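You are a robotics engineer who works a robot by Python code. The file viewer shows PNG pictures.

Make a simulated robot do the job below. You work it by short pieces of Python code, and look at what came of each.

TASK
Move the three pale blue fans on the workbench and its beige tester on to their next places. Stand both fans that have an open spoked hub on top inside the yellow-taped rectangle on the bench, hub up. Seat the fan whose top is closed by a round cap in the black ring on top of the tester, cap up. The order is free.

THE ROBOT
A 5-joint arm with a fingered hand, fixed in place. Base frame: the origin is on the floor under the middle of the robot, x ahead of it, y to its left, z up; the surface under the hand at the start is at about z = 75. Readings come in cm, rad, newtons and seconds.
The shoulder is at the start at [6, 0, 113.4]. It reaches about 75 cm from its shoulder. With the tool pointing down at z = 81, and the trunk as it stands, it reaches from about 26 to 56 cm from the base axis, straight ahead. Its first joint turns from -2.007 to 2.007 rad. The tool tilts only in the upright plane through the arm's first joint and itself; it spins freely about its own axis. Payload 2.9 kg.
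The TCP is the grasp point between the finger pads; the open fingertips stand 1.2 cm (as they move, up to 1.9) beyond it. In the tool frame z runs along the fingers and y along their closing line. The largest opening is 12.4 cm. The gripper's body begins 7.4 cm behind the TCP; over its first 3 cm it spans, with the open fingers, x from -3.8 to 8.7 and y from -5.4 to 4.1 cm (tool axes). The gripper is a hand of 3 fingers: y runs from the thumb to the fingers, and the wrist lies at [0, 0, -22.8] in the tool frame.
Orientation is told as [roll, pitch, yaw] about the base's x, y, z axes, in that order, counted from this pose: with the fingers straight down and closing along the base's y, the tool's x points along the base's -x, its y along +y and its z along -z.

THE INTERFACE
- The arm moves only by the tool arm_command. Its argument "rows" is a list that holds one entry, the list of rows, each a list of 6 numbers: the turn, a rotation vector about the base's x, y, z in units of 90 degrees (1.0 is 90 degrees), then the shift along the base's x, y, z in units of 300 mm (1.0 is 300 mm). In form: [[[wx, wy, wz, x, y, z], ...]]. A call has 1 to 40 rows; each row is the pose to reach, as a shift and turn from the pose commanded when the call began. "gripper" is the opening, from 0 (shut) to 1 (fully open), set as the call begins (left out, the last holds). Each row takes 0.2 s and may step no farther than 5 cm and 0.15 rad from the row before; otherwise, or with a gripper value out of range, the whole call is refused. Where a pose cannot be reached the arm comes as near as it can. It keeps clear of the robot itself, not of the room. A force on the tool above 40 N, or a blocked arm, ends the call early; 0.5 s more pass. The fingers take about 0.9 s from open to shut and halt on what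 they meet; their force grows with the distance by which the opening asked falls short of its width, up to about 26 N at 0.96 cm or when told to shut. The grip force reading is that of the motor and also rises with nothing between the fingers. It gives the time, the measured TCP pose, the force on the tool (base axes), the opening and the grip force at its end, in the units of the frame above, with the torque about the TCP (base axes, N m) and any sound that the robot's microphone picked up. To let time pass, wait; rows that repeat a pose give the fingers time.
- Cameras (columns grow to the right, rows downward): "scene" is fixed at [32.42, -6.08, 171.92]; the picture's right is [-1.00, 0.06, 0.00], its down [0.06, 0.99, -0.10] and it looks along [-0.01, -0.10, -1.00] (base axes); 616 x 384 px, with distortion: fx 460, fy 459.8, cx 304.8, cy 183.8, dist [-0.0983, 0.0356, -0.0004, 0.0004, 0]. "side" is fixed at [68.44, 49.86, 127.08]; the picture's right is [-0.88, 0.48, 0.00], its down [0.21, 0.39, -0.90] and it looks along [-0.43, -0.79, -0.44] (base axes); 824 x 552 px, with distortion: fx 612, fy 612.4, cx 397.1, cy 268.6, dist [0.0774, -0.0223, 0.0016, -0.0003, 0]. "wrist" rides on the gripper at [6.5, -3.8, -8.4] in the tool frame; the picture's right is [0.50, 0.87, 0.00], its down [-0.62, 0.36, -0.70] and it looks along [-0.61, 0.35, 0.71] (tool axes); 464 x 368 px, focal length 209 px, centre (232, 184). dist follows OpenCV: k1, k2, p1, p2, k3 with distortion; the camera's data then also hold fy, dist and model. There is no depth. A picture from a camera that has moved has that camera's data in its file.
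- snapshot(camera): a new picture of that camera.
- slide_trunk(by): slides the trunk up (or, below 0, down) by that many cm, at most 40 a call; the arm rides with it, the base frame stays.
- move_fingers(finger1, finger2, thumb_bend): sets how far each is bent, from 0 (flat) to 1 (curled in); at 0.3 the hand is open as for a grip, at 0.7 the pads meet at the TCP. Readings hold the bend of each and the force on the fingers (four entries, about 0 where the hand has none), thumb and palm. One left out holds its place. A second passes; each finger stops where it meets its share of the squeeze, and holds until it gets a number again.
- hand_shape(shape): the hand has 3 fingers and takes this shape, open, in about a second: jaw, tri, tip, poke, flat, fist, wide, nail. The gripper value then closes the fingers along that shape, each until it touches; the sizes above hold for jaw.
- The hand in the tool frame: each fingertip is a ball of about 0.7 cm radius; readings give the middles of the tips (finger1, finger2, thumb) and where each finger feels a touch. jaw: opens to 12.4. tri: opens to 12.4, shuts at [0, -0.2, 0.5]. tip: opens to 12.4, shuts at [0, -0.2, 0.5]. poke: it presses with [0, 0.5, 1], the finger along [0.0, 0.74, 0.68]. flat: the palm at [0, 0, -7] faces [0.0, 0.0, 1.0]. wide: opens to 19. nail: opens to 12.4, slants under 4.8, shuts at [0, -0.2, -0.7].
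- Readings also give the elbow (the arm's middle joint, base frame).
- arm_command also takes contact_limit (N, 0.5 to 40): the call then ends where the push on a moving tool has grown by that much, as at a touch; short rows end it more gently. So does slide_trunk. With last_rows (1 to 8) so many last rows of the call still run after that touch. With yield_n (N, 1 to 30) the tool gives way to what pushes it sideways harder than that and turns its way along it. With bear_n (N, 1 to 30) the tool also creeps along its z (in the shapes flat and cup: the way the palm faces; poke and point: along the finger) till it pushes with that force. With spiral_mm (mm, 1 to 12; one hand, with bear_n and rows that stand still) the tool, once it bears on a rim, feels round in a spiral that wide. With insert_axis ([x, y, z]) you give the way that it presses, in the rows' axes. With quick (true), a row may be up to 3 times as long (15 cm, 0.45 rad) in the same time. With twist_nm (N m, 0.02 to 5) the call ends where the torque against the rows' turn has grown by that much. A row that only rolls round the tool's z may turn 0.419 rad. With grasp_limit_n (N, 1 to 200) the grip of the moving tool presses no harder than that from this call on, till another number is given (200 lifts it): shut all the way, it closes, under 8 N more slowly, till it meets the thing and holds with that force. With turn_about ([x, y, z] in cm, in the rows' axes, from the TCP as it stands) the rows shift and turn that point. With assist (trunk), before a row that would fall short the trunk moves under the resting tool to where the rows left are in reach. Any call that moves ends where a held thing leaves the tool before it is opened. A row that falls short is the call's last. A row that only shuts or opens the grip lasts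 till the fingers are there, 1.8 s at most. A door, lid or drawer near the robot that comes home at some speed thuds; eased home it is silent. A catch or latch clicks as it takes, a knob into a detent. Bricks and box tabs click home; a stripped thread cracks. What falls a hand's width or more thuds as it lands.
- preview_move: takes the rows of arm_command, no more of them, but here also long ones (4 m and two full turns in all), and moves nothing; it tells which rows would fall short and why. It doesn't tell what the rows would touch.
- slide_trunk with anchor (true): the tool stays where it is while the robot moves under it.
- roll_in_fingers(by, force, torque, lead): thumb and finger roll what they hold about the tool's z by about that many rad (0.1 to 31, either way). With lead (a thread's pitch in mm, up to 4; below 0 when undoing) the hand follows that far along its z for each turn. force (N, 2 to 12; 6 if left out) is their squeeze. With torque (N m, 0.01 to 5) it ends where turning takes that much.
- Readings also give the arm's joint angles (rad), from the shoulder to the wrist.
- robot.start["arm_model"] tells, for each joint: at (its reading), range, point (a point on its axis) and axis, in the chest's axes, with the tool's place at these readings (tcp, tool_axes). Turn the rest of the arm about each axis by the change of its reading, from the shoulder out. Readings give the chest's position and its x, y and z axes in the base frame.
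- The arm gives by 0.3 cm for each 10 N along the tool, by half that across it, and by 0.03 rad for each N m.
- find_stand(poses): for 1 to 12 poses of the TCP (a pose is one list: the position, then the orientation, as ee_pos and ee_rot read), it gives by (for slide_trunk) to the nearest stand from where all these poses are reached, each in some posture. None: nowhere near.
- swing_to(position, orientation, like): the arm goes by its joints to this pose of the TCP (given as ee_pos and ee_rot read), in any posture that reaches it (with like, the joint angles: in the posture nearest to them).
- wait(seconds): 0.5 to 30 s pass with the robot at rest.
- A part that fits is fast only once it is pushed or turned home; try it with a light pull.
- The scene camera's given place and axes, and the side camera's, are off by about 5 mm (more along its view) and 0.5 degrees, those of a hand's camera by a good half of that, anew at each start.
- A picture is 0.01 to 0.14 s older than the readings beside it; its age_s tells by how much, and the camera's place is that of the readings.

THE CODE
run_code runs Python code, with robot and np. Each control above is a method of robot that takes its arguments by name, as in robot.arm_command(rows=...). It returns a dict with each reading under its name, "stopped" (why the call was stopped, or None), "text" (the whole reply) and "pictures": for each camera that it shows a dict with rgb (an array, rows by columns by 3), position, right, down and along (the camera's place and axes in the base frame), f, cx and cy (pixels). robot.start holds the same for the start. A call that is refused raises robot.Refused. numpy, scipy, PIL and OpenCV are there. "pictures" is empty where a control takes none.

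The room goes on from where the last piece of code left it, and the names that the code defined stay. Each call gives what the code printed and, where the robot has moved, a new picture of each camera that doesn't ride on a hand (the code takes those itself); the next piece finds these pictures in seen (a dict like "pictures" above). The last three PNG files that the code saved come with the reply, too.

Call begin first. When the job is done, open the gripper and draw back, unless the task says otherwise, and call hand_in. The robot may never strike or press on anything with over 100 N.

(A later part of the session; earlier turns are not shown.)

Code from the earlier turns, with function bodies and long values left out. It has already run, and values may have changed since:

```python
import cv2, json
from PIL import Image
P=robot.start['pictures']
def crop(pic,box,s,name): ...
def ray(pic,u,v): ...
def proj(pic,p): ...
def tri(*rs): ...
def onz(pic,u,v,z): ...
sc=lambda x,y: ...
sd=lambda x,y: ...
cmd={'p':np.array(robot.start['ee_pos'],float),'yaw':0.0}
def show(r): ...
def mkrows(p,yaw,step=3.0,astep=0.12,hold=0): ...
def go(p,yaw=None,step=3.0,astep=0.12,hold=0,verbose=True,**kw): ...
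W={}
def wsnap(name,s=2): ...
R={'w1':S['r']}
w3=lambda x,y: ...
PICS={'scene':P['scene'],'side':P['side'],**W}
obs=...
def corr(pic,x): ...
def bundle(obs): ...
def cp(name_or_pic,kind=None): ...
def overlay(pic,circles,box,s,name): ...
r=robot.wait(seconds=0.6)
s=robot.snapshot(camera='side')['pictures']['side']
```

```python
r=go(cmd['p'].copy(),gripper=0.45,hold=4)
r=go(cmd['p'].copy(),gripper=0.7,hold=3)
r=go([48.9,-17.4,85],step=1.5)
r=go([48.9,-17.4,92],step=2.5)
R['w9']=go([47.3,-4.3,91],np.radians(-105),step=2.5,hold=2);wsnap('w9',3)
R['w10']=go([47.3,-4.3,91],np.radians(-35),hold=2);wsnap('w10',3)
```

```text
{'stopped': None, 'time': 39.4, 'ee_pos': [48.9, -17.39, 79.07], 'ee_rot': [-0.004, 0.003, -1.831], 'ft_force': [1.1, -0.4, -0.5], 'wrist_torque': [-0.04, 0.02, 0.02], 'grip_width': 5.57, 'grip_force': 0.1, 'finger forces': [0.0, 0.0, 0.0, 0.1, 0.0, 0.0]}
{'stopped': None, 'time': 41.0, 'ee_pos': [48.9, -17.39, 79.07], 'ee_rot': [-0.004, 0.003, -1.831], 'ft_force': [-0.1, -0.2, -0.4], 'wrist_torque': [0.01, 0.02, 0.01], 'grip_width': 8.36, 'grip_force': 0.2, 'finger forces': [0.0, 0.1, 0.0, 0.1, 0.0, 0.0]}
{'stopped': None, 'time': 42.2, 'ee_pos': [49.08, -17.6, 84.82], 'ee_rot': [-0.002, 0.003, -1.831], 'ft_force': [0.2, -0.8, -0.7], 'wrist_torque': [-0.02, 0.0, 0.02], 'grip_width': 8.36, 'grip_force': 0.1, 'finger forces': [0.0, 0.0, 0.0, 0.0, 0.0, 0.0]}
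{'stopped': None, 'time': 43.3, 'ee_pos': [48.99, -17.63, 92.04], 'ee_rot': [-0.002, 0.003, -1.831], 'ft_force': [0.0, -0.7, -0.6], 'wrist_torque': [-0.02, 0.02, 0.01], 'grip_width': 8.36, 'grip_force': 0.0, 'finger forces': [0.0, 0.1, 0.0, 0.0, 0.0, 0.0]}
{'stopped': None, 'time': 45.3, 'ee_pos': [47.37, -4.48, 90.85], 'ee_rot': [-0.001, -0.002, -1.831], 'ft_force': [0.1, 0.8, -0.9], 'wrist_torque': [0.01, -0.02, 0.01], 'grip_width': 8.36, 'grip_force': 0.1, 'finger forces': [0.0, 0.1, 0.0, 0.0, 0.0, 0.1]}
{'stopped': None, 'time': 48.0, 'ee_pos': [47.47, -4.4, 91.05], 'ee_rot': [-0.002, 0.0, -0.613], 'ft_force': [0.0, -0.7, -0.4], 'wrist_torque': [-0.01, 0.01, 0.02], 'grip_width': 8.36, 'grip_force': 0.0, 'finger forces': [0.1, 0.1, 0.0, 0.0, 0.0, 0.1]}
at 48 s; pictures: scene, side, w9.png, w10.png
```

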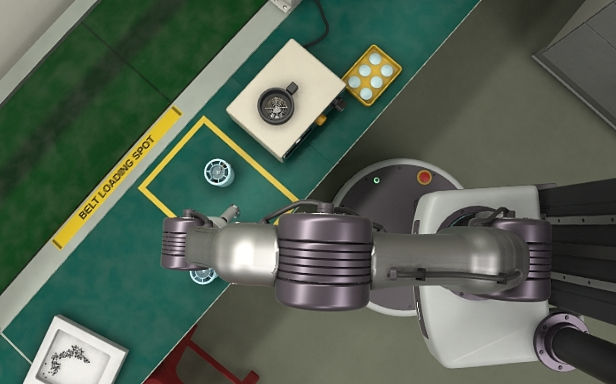

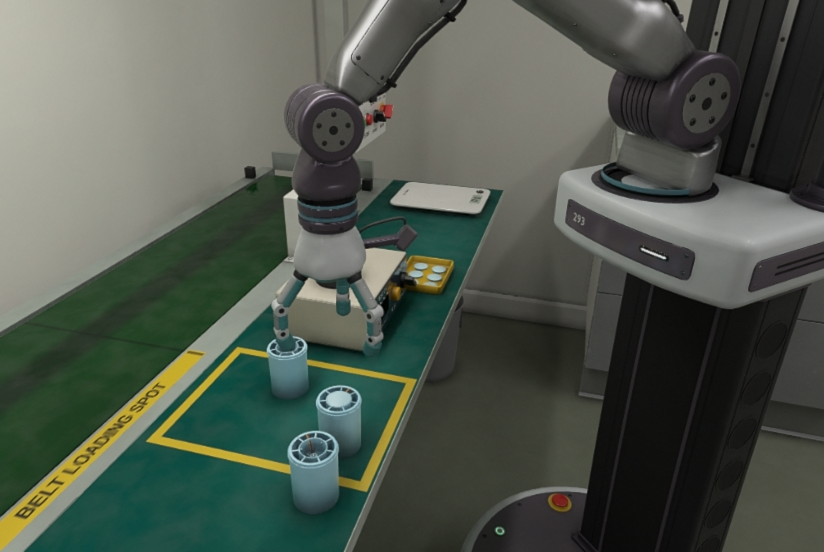

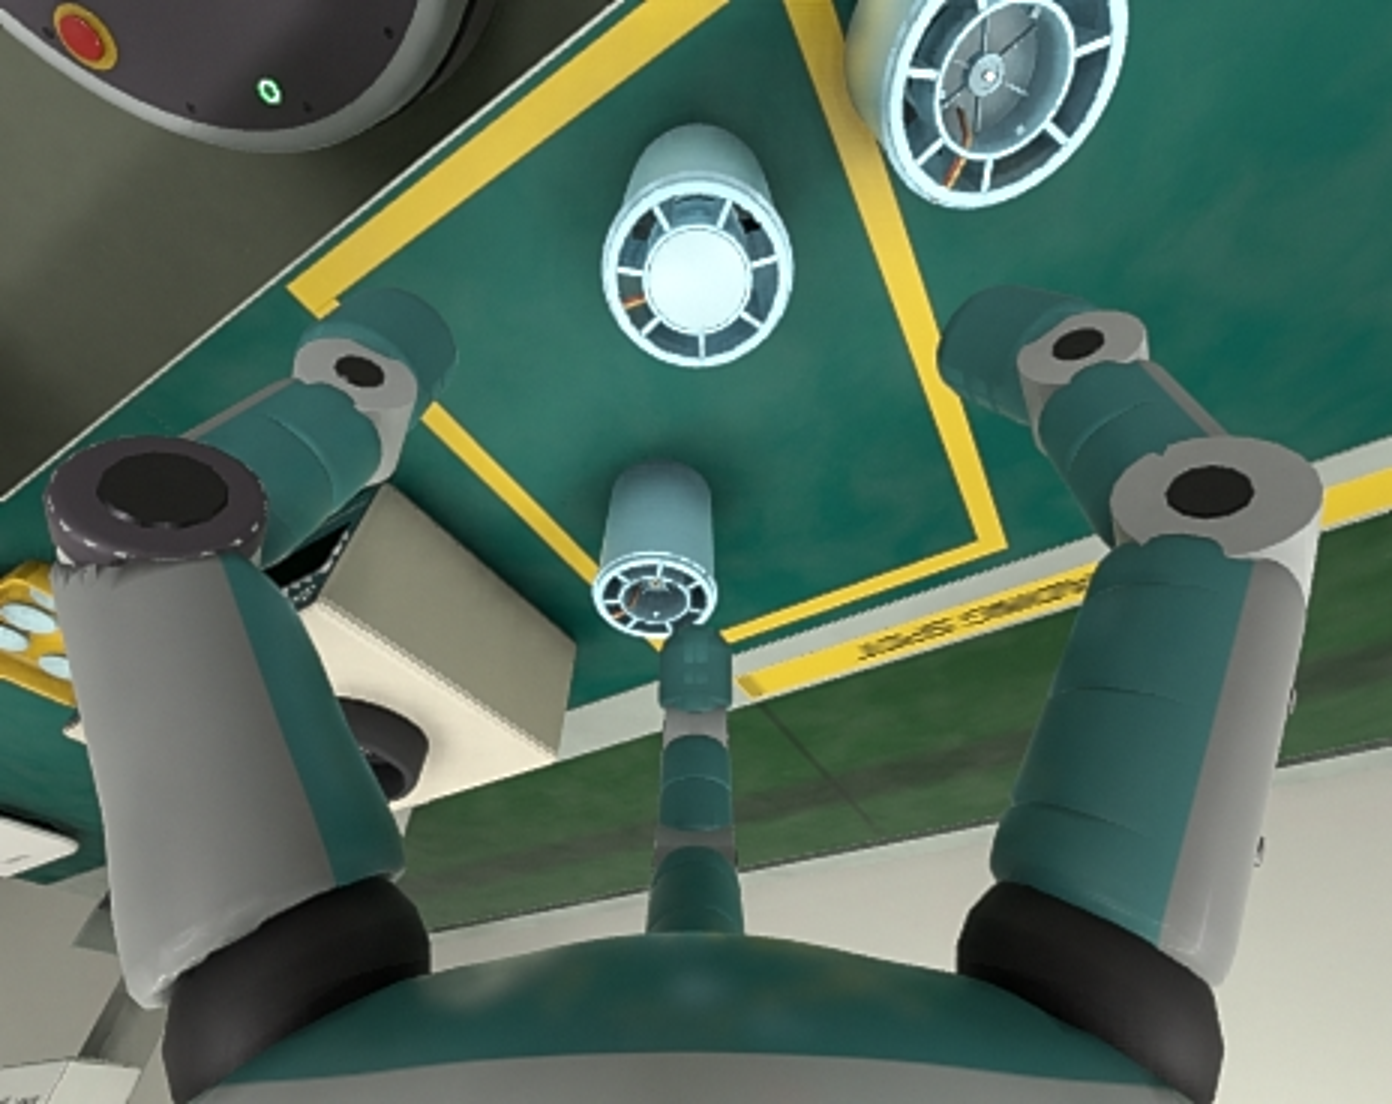

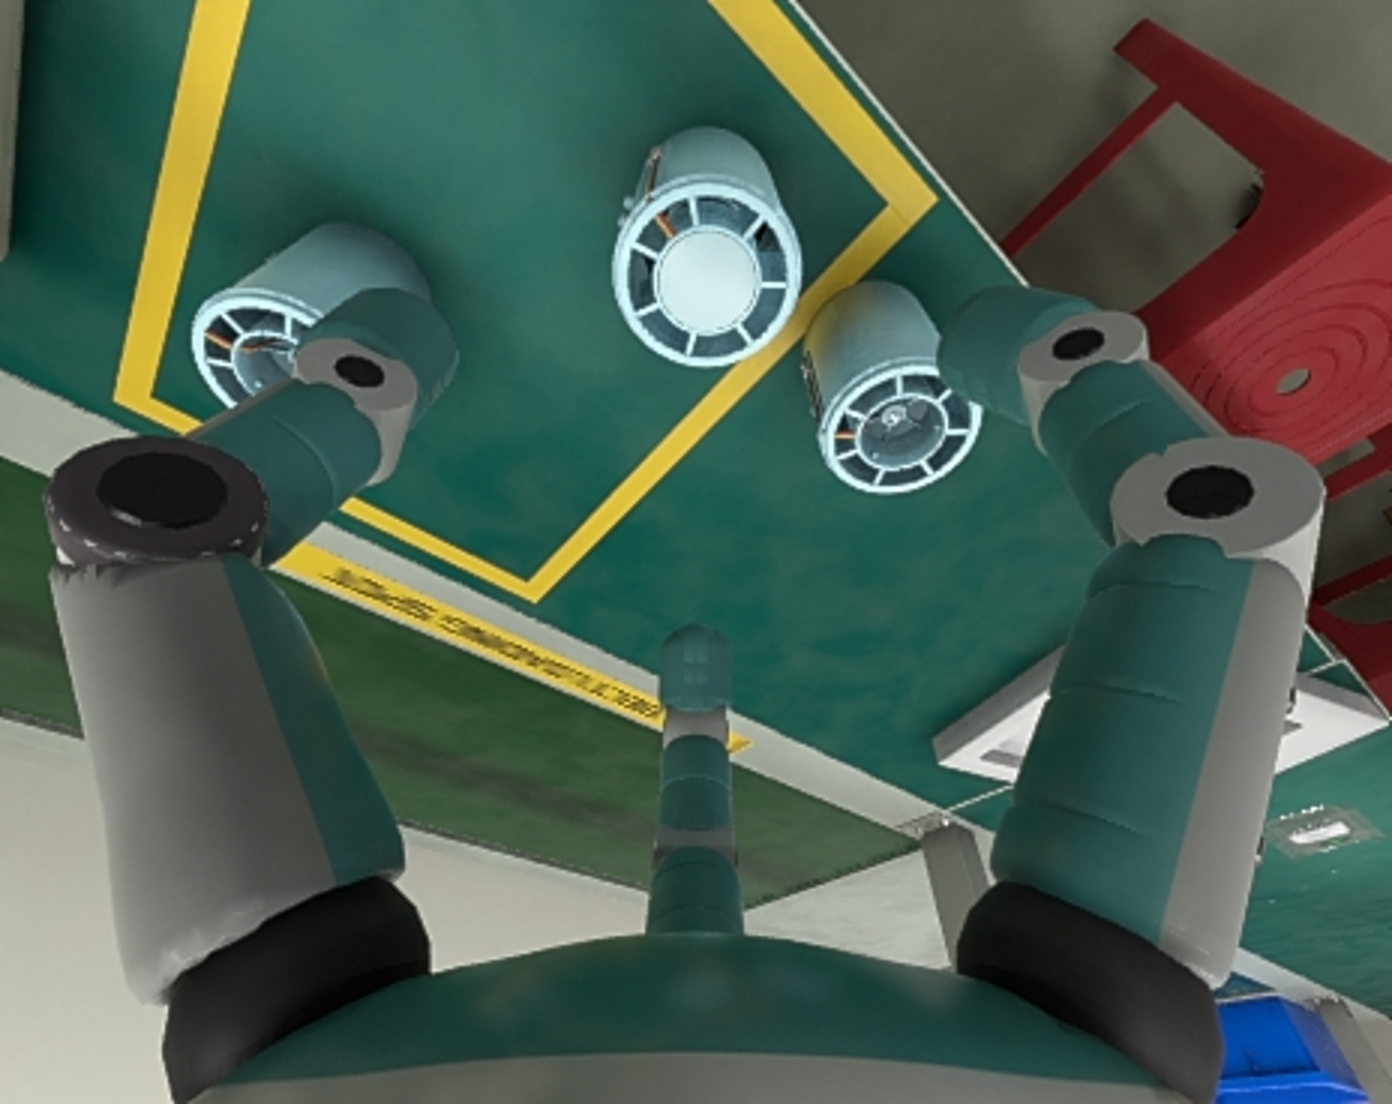

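```python
PICS.update(W)
obs+=[('B','w9',w3(698,279)),('B','w10',w3(707,283)),('C','w10',w3(900,433)),('tape3','w10',w3(938,202)),('tape4','w10',w3(536,603)),('tape1','w10',w3(113,403)),('tape4','w9',w3(1007,547)),('tape2','w9',w3(286,288)),
('shaftC','w9',w3(989,76)),('shaftC','w10',w3(894,416))]
CAL,Q=bundle(obs)
for nm,uv,c in [('w10',w3(660,220),'B'),('w9',w3(630,302),'B'),('w9',w3(952,180),'C')]:
    p=onz(cp(nm),*uv,81.2)-Q[c];print(c,'lead az',np.degrees(np.arctan2(p[1],p[0]))%360)
crop(W['w10'],(190,30,340,175),7,'a.png')
sc2=seen['scene']
cs=[([36.45,-29.34,85.1],3.55,(255,255,0)),([36.45,-29.34,85.1],2.95,(255,0,0))]
i1=overlay(cp(seen['scene'],'scene'),cs,(250,78,305,133),10,None)
i2=overlay(cp(P['side'],'side') if False else cp(robot.snapshot(camera='side')['pictures']['side'],'side'),cs,(310,245,365,300),10,None)
i3=overlay(cp('w7'),cs,(180,25,290,135),5,None)
Image.fromarray(np.hstack([i1,i2,i3])).save('b.png')
```

```text
rms px 0.35974206863937563
[[-0.02 -0.1  -0.51 -0.57  0.07 -0.02]
 [-0.52  0.47 -0.1   0.07 -0.09 -0.23]
 [ 0.06  0.37  0.48 -0.01 -0.08  0.07]]
A [ 36.46 -29.33  90.02]
B [47.44 -4.21 81.5 ]
C [52.99  1.83 81.47]
shaft [ 36.42 -29.34  89.32]
shaftC [53.05  1.9  80.35]
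tape1 [ 52.83 -30.99  74.9 ]
tape2 [ 32.9  -10.92  74.95]
tape3 [47.96  4.   74.78]
tape4 [ 67.78 -15.95  74.91]
test1 [ 46.61 -29.75  83.23]
test2 [ 36.12 -19.24  83.11]
test3 [ 22.49 -33.01  83.43]
test4 [ 32.69 -43.32  83.77]
B lead az 215.37713549415076
B lead az 213.59816727401045
C lead az 270.7574689937915
at 48 s; pictures: a.png, b.png
```

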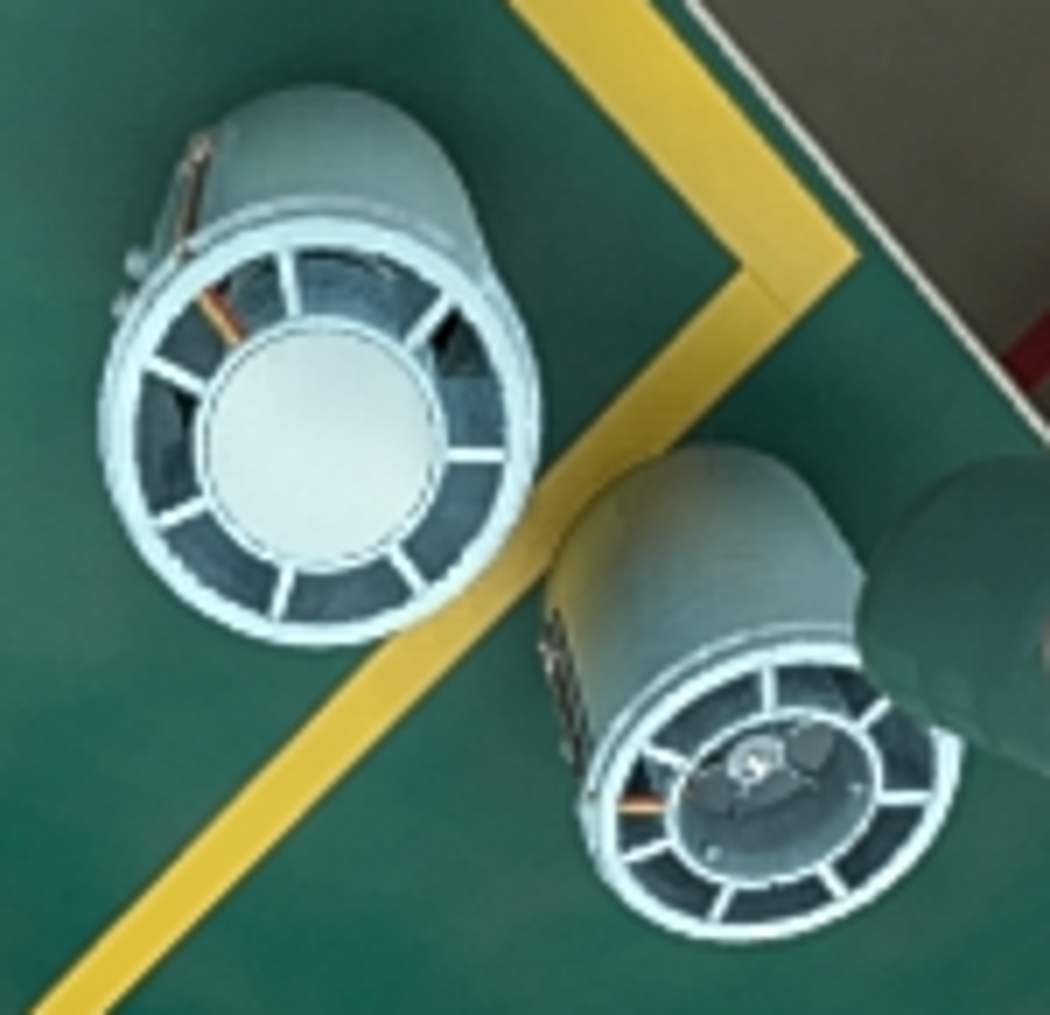

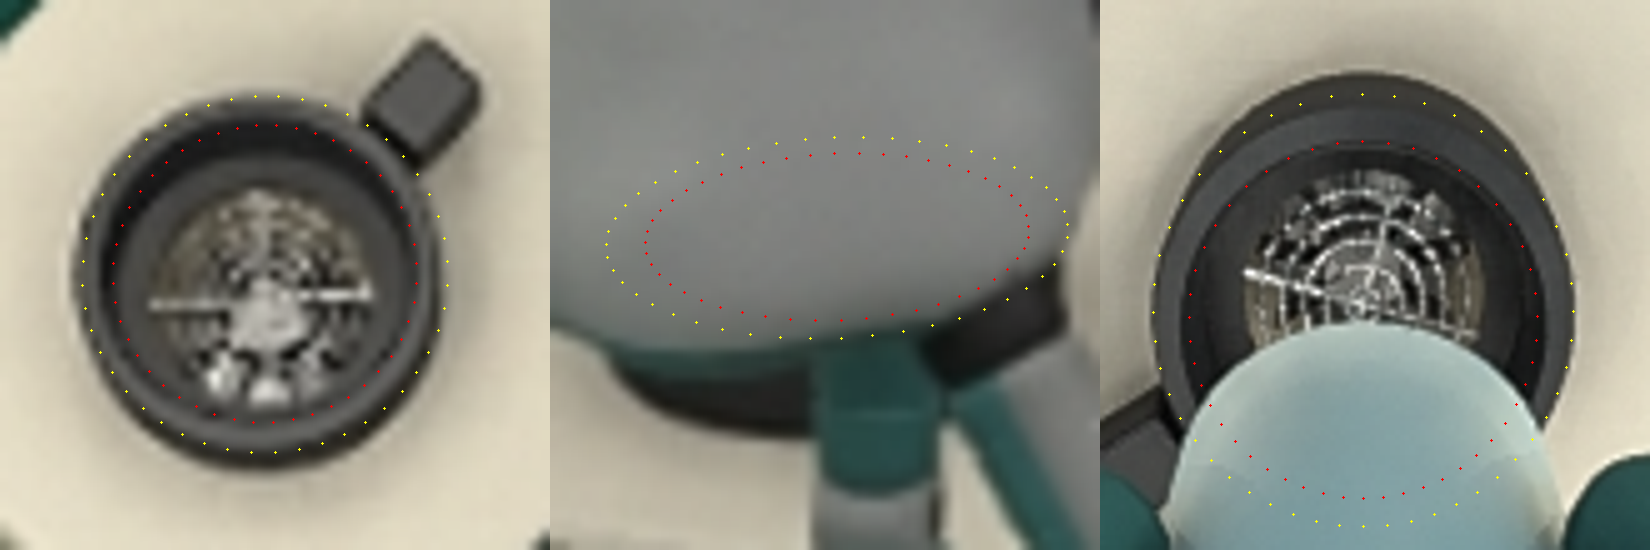

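```python
r=go([47.44,-4.21,88],np.radians(-73),gripper=0.58,hold=1)
r=go([47.44,-4.21,83.2],step=1.0,hold=2)
print(r['fingertips'])
wsnap('w11',2)
s=robot.snapshot(camera='side')['pictures']['side'];crop(s,(240,310,420,530),5,'b.png')
```

```text
{'stopped': None, 'time': 49.6, 'ee_pos': [47.52, -4.24, 88.05], 'ee_rot': [-0.002, 0.0, -1.276], 'ft_force': [-0.1, 0.7, -0.6], 'wrist_torque': [0.0, 0.02, -0.04], 'grip_width': 7.06, 'grip_force': 0.1, 'finger forces': [0.0, 0.0, 0.0, 0.1, 0.0, 0.1]}
{'stopped': None, 'time': 51.1, 'ee_pos': [47.48, -4.32, 83.18], 'ee_rot': [-0.001, 0.0, -1.273], 'ft_force': [-0.6, 0.3, 0.8], 'wrist_torque': [0.01, 0.01, -0.03], 'grip_width': 7.08, 'grip_force': 0.0, 'finger forces': [0.0, 0.1, 0.1, 0.1, 0.0, 0.0]}
[[3.65, 2.12, 0.48], [-3.7, 2.09, 0.56], [0.0, -4.22, 0.48]]
at 51 s; pictures: scene, side, w11.png, b.png
```

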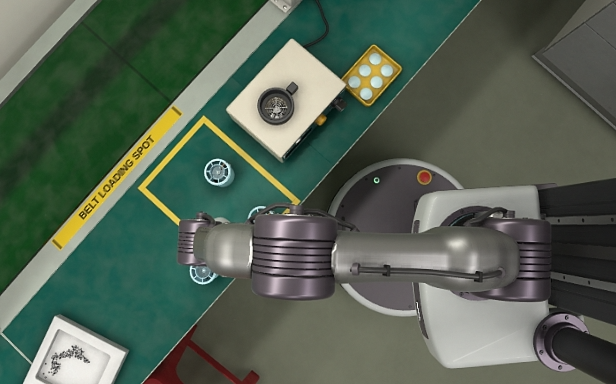

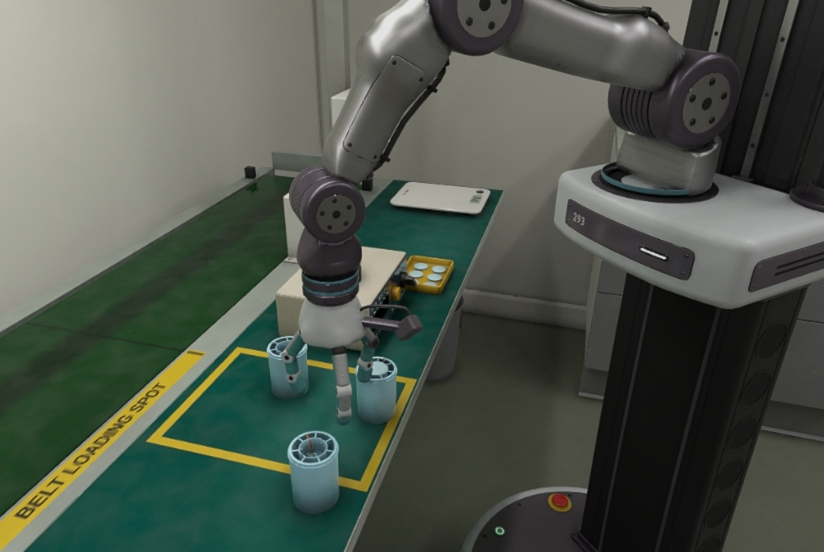

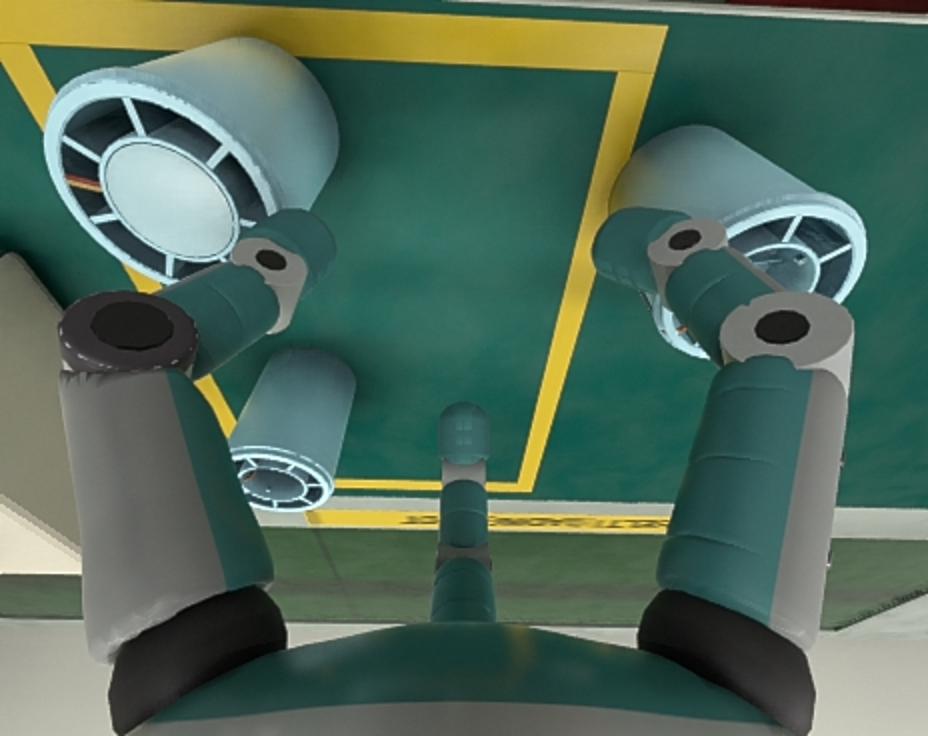

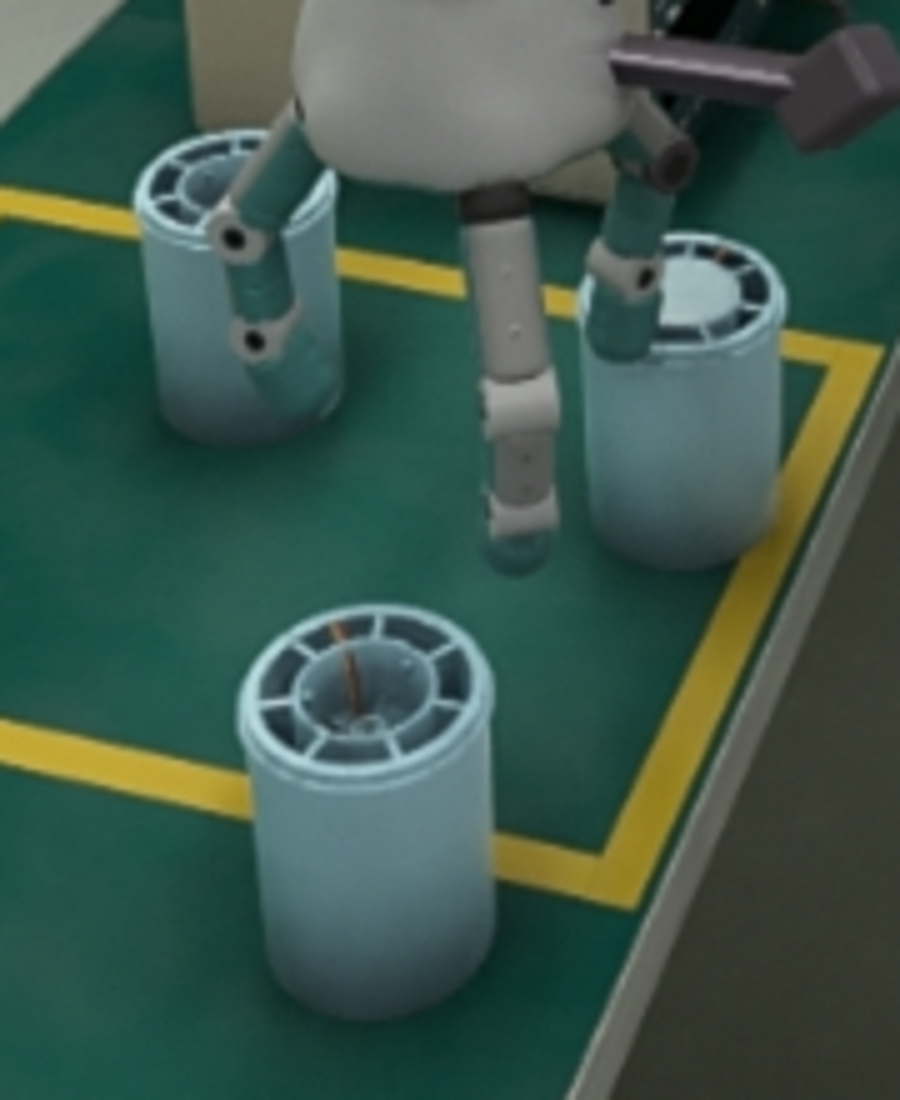

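```python
r=go([47.44,-4.21,92],step=2.0,hold=2)
wsnap('w12',3)
s1=robot.snapshot(camera='side')['pictures']['side']
r=robot.wait(seconds=3);print(r['text'])
wsnap('w13',3)
s2=robot.snapshot(camera='side')['pictures']['side'];crop(s2,(240,310,440,530),5,'b.png')
d=np.abs(cv2.GaussianBlur(W['w12']['rgb'],(5,5),0).astype(int)-cv2.GaussianBlur(W['w13']['rgb'],(5,5),0)).max(2);print(d.max(),(d>30).sum())
import os;os.remove('w12.png')
```

```text
{'stopped': None, 'time': 52.6, 'ee_pos': [47.58, -4.16, 92.13], 'ee_rot': [0.001, 0.0, -1.273], 'ft_force': [-0.1, 0.4, 0.6], 'wrist_torque': [-0.02, -0.01, 0.04], 'grip_width': 7.09, 'grip_force': 0.1, 'finger forces': [0.1, 0.1, 0.0, 0.1, 0.0, 0.0]}
time: 55.6
ee_pos: [47.59, -4.15, 92.1]
ee_rot: [-0.001, 0.0, -1.273]
ft_force: [0.0, 0.0, -0.4]
mean force: [-0.14, 0.0, 0.07]
wrist_torque: [-0.01, 0.0, 0.01]
grip_width: 7.09
grip_force: 0.1
shape: jaw
bend: [0.47, 0.47, 0.47]
finger forces: [0.0, 0.0, 0.1, 0.1, 0.0, 0.1]
fingertips: [[3.65, 2.12, 0.48], [-3.7, 2.09, 0.56], [0.0, -4.22, 0.48]]
joint angles: [0.105, 0.864, 0.0, 1.567, 0.0, 0.712, -0.403]
elbow: [30.57, -2.5, 129.92]
trunk travel left (down, up): [-67.5, 31.5]
chest position: [0.15, 0.16, 113.48]
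chest axes: [[1.0, 0.0, -0.001], [0.0, 1.0, -0.0009], [0.001, 0.0009, 1.0]]
53 442
at 56 s; pictures: scene, side, w13.png, b.png
```

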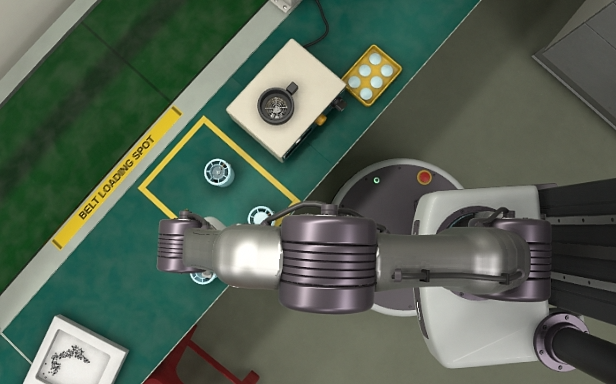

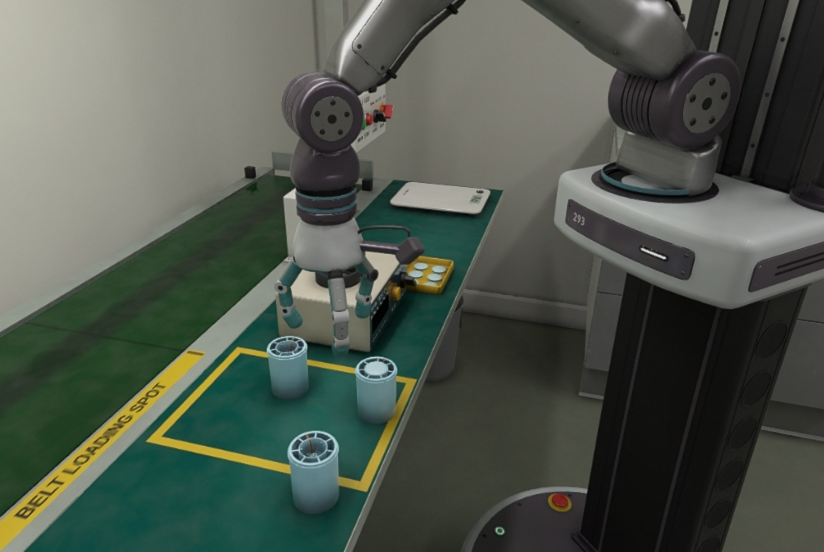

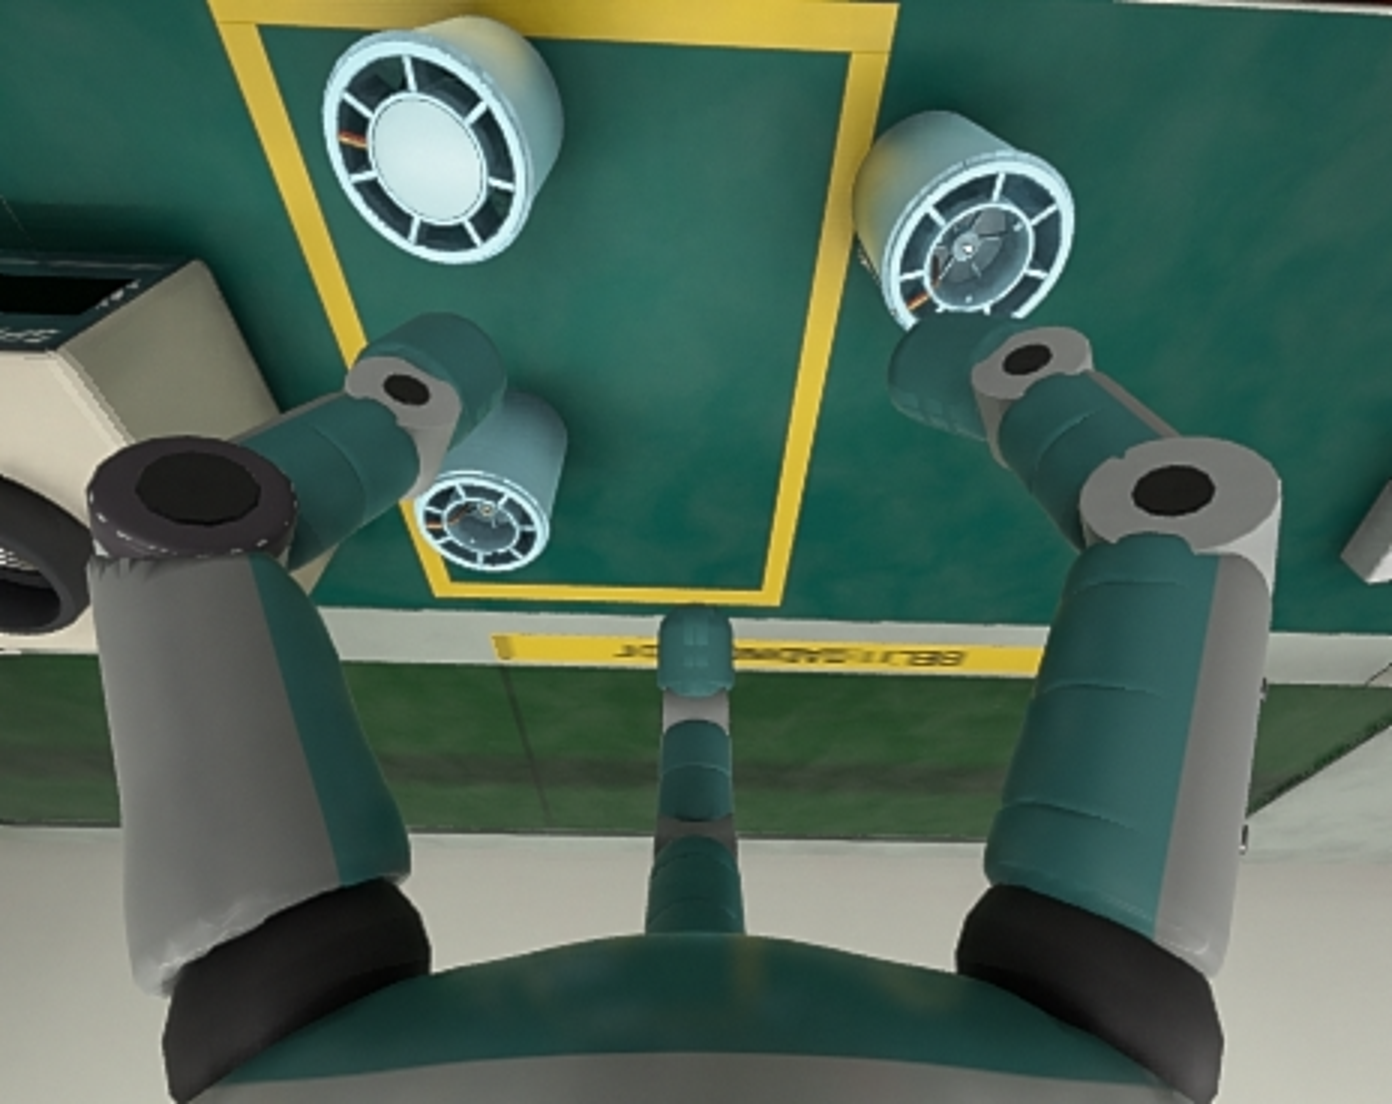

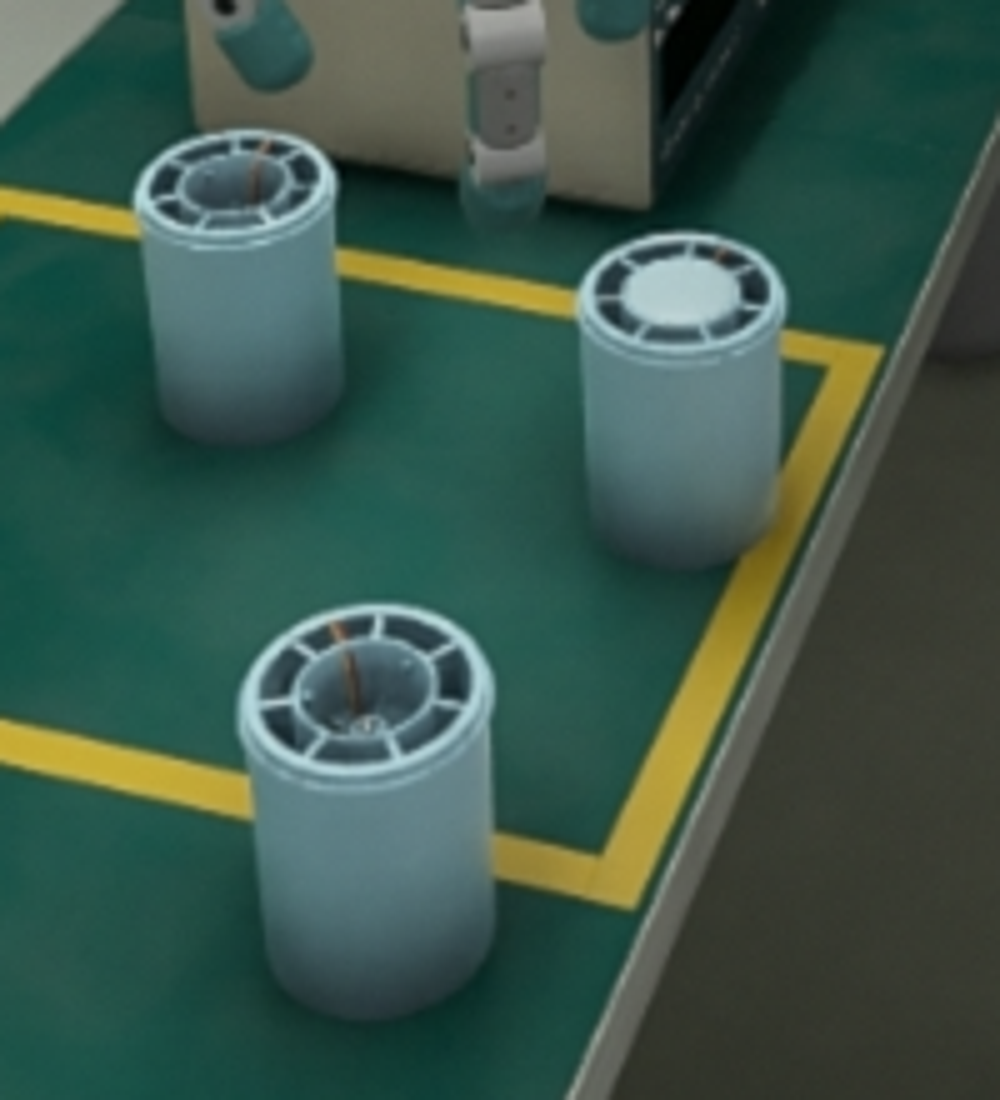

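```python
Bn,e=tri(ray(cp('w13'),*w3(427,158)),ray(cp('w11'),171/2-.5,199/2-.5),ray(cp(s2,'side'),240+683/5-.5,310+290/5-.5));print(Bn,e)
print(onz(cp('w13'),*w3(427,158),81.55))
r=go([Bn[0],Bn[1],90],np.radians(-115),gripper=0.75,step=2,hold=1)
r=go([Bn[0],Bn[1],84],step=1.5,hold=2)
w=wsnap('w14',2)
overlay(cp('w14'),[([Bn[0],Bn[1],81.5],2.55,(255,0,0))],(0,0,464,368),2,'w14.png');
```

```text
[40.76 -7.45 81.57] [0.05, 0.12, 0.14]
[40.75 -7.4  81.55]
{'stopped': None, 'time': 57.7, 'ee_pos': [40.81, -7.48, 89.99], 'ee_rot': [0.0, 0.001, -2.009], 'ft_force': [-0.4, 0.0, -0.3], 'wrist_torque': [0.03, 0.03, 0.01], 'grip_width': 9.14, 'grip_force': 0.0, 'finger forces': [0.1, 0.0, 0.0, 0.0, 0.1, 0.0]}
{'stopped': None, 'time': 59.0, 'ee_pos': [40.74, -7.69, 83.8], 'ee_rot': [0.0, 0.001, -2.008], 'ft_force': [0.2, 0.3, 0.2], 'wrist_torque': [-0.02, -0.01, 0.05], 'grip_width': 9.14, 'grip_force': 0.0, 'finger forces': [0.1, 0.0, 0.0, 0.1, 0.0, 0.0]}
at 59 s; pictures: scene, side, w14.png
```

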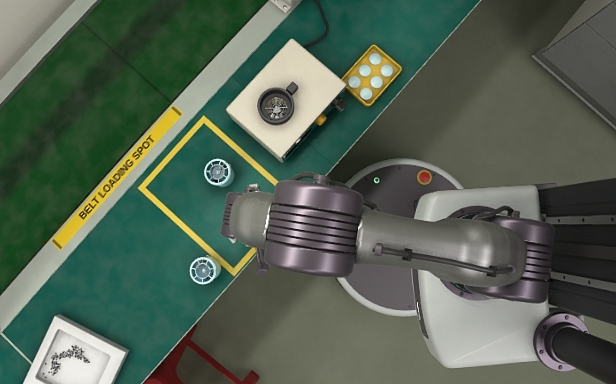

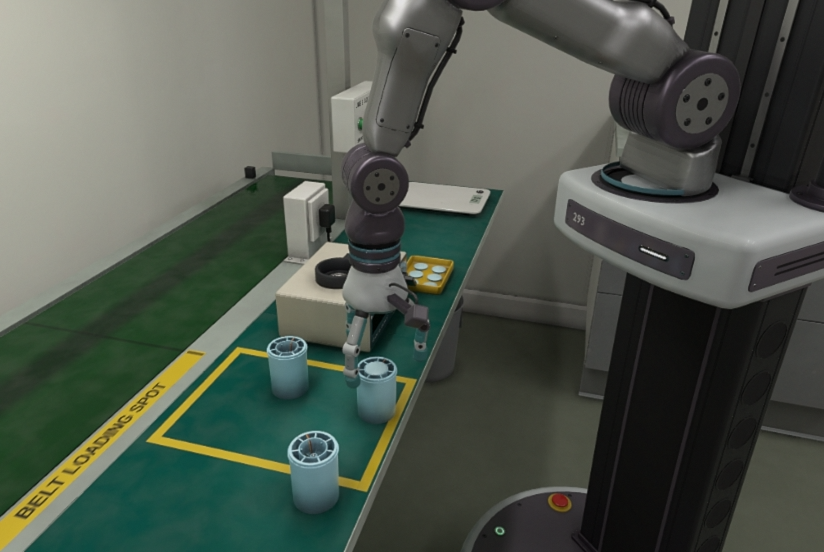

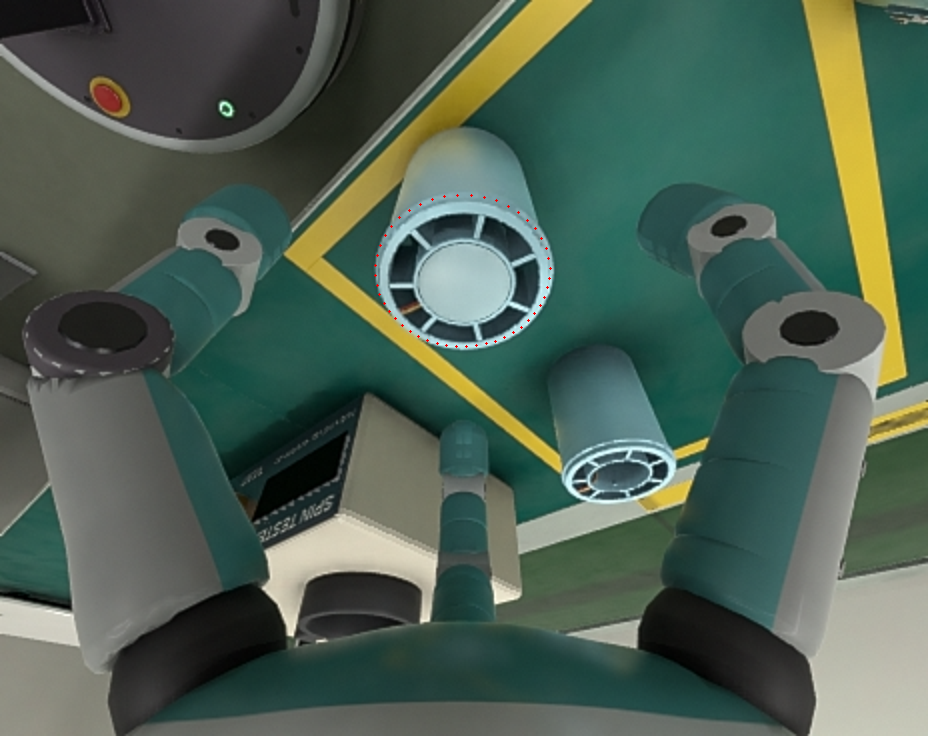

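```python
r=go([40.76,-7.45,79.1],step=1.0,contact_limit=4,hold=1)
w=wsnap('w15',2)
overlay(cp('w15'),[([Bn[0],Bn[1],81.5],2.55,(255,0,0))],(0,0,464,368),2,'w15.png');
```

```text
{'stopped': None, 'time': 61.6, 'ee_pos': [40.76, -7.38, 79.17], 'ee_rot': [0.0, 0.001, -2.008], 'ft_force': [-0.2, -0.3, -0.3], 'wrist_torque': [-0.03, 0.01, -0.02], 'grip_width': 9.14, 'grip_force': 0.1, 'finger forces': [0.0, 0.0, 0.0, 0.0, 0.1, 0.0]}
at 62 s; pictures: scene, side, w15.png
```

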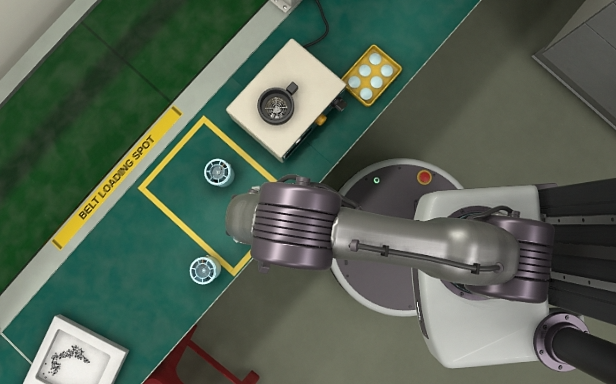

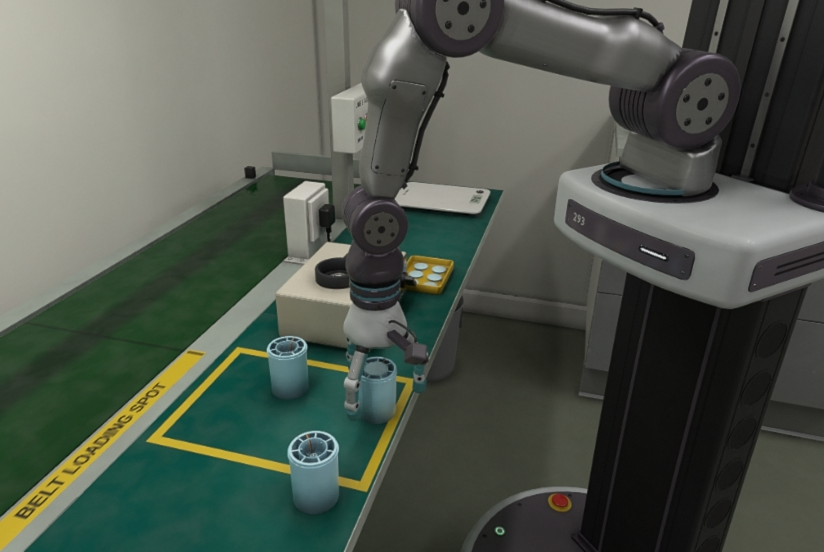

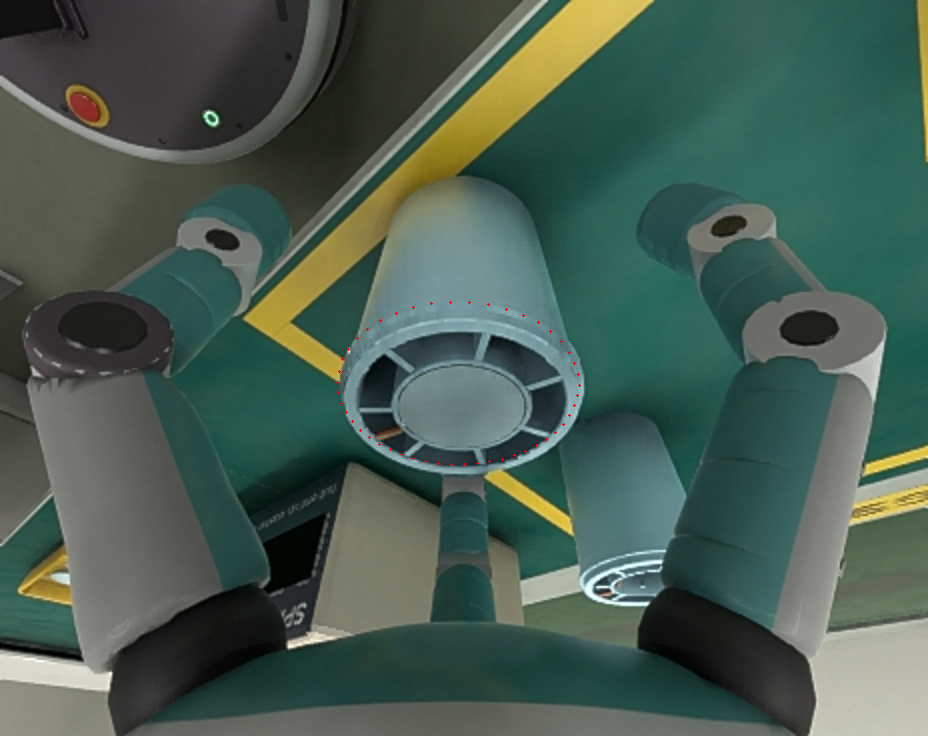

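```python
r=go(cmd['p'].copy(),gripper=0.52,hold=3)
r=go(cmd['p'].copy(),gripper=0.0,hold=5,grasp_limit_n=10)
print(r['fingertips'])
if 4.3<r['grip_width']<5.2 and r['grip_force']>7:
    r=go([40.76,-7.45,82],step=0.8)
    r=go([40.76,-7.45,95],step=2.0)
    r=go([36.5,-29.36,95],np.radians(-105),step=2.0,hold=3)
wsnap('w16',2)
overlay(cp('w16'),[([36.45,-29.34,85.1],3.55,(255,255,0)),([36.45,-29.34,85.1],2.95,(255,0,0))],(0,0,464,368),3,'w16.png')
s=robot.snapshot(camera='side')['pictures']['side'];crop(s,(260,120,420,300),5,'b.png')
```

```text
{'stopped': None, 'time': 63.4, 'ee_pos': [40.76, -7.38, 79.17], 'ee_rot': [0.0, 0.001, -2.008], 'ft_force': [0.1, -0.3, 0.2], 'wrist_torque': [-0.03, -0.02, 0.07], 'grip_width': 6.41, 'grip_force': 0.2, 'finger forces': [0.0, 0.0, 0.1, 0.1, 0.0, 0.0]}
{'stopped': None, 'time': 65.8, 'ee_pos': [40.76, -7.39, 79.16], 'ee_rot': [0.0, 0.001, -2.008], 'ft_force': [-0.4, -0.4, 0.4], 'wrist_torque': [-0.01, 0.05, -0.01], 'grip_width': 4.67, 'grip_force': 9.9, 'finger forces': [8.3, 8.4, 0.0, 0.0, 8.1, 0.0]}
[[2.56, 1.47, 0.42], [-2.8, 1.44, 0.47], [-0.02, -2.96, 0.5]]
{'stopped': None, 'time': 67.1, 'ee_pos': [40.81, -7.55, 82.1], 'ee_rot': [0.0, 0.001, -2.008], 'ft_force': [0.7, 1.1, -1.1], 'wrist_torque': [0.0, -0.03, 0.01], 'grip_width': 4.67, 'grip_force': 9.5, 'finger forces': [8.2, 8.4, 0.1, 0.0, 8.1, 0.0]}
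{'stopped': None, 'time': 69.0, 'ee_pos': [40.81, -7.51, 94.96], 'ee_rot': [0.0, 0.001, -2.008], 'ft_force': [-0.2, 0.4, 0.5], 'wrist_torque': [-0.01, -0.01, 0.0], 'grip_width': 4.67, 'grip_force': 9.4, 'finger forces': [8.4, 9.0, 0.0, 0.0, 8.2, 0.1]}
{'stopped': None, 'time': 73.4, 'ee_pos': [36.59, -29.44, 95.03], 'ee_rot': [0.0, 0.001, -1.835], 'ft_force': [0.0, 0.1, -0.5], 'wrist_torque': [0.0, 0.0, -0.02], 'grip_width': 4.66, 'grip_force': 10.2, 'finger forces': [8.5, 9.2, 0.0, 0.1, 8.1, 0.1]}
at 73 s; pictures: scene, side, w16.png, b.png
```

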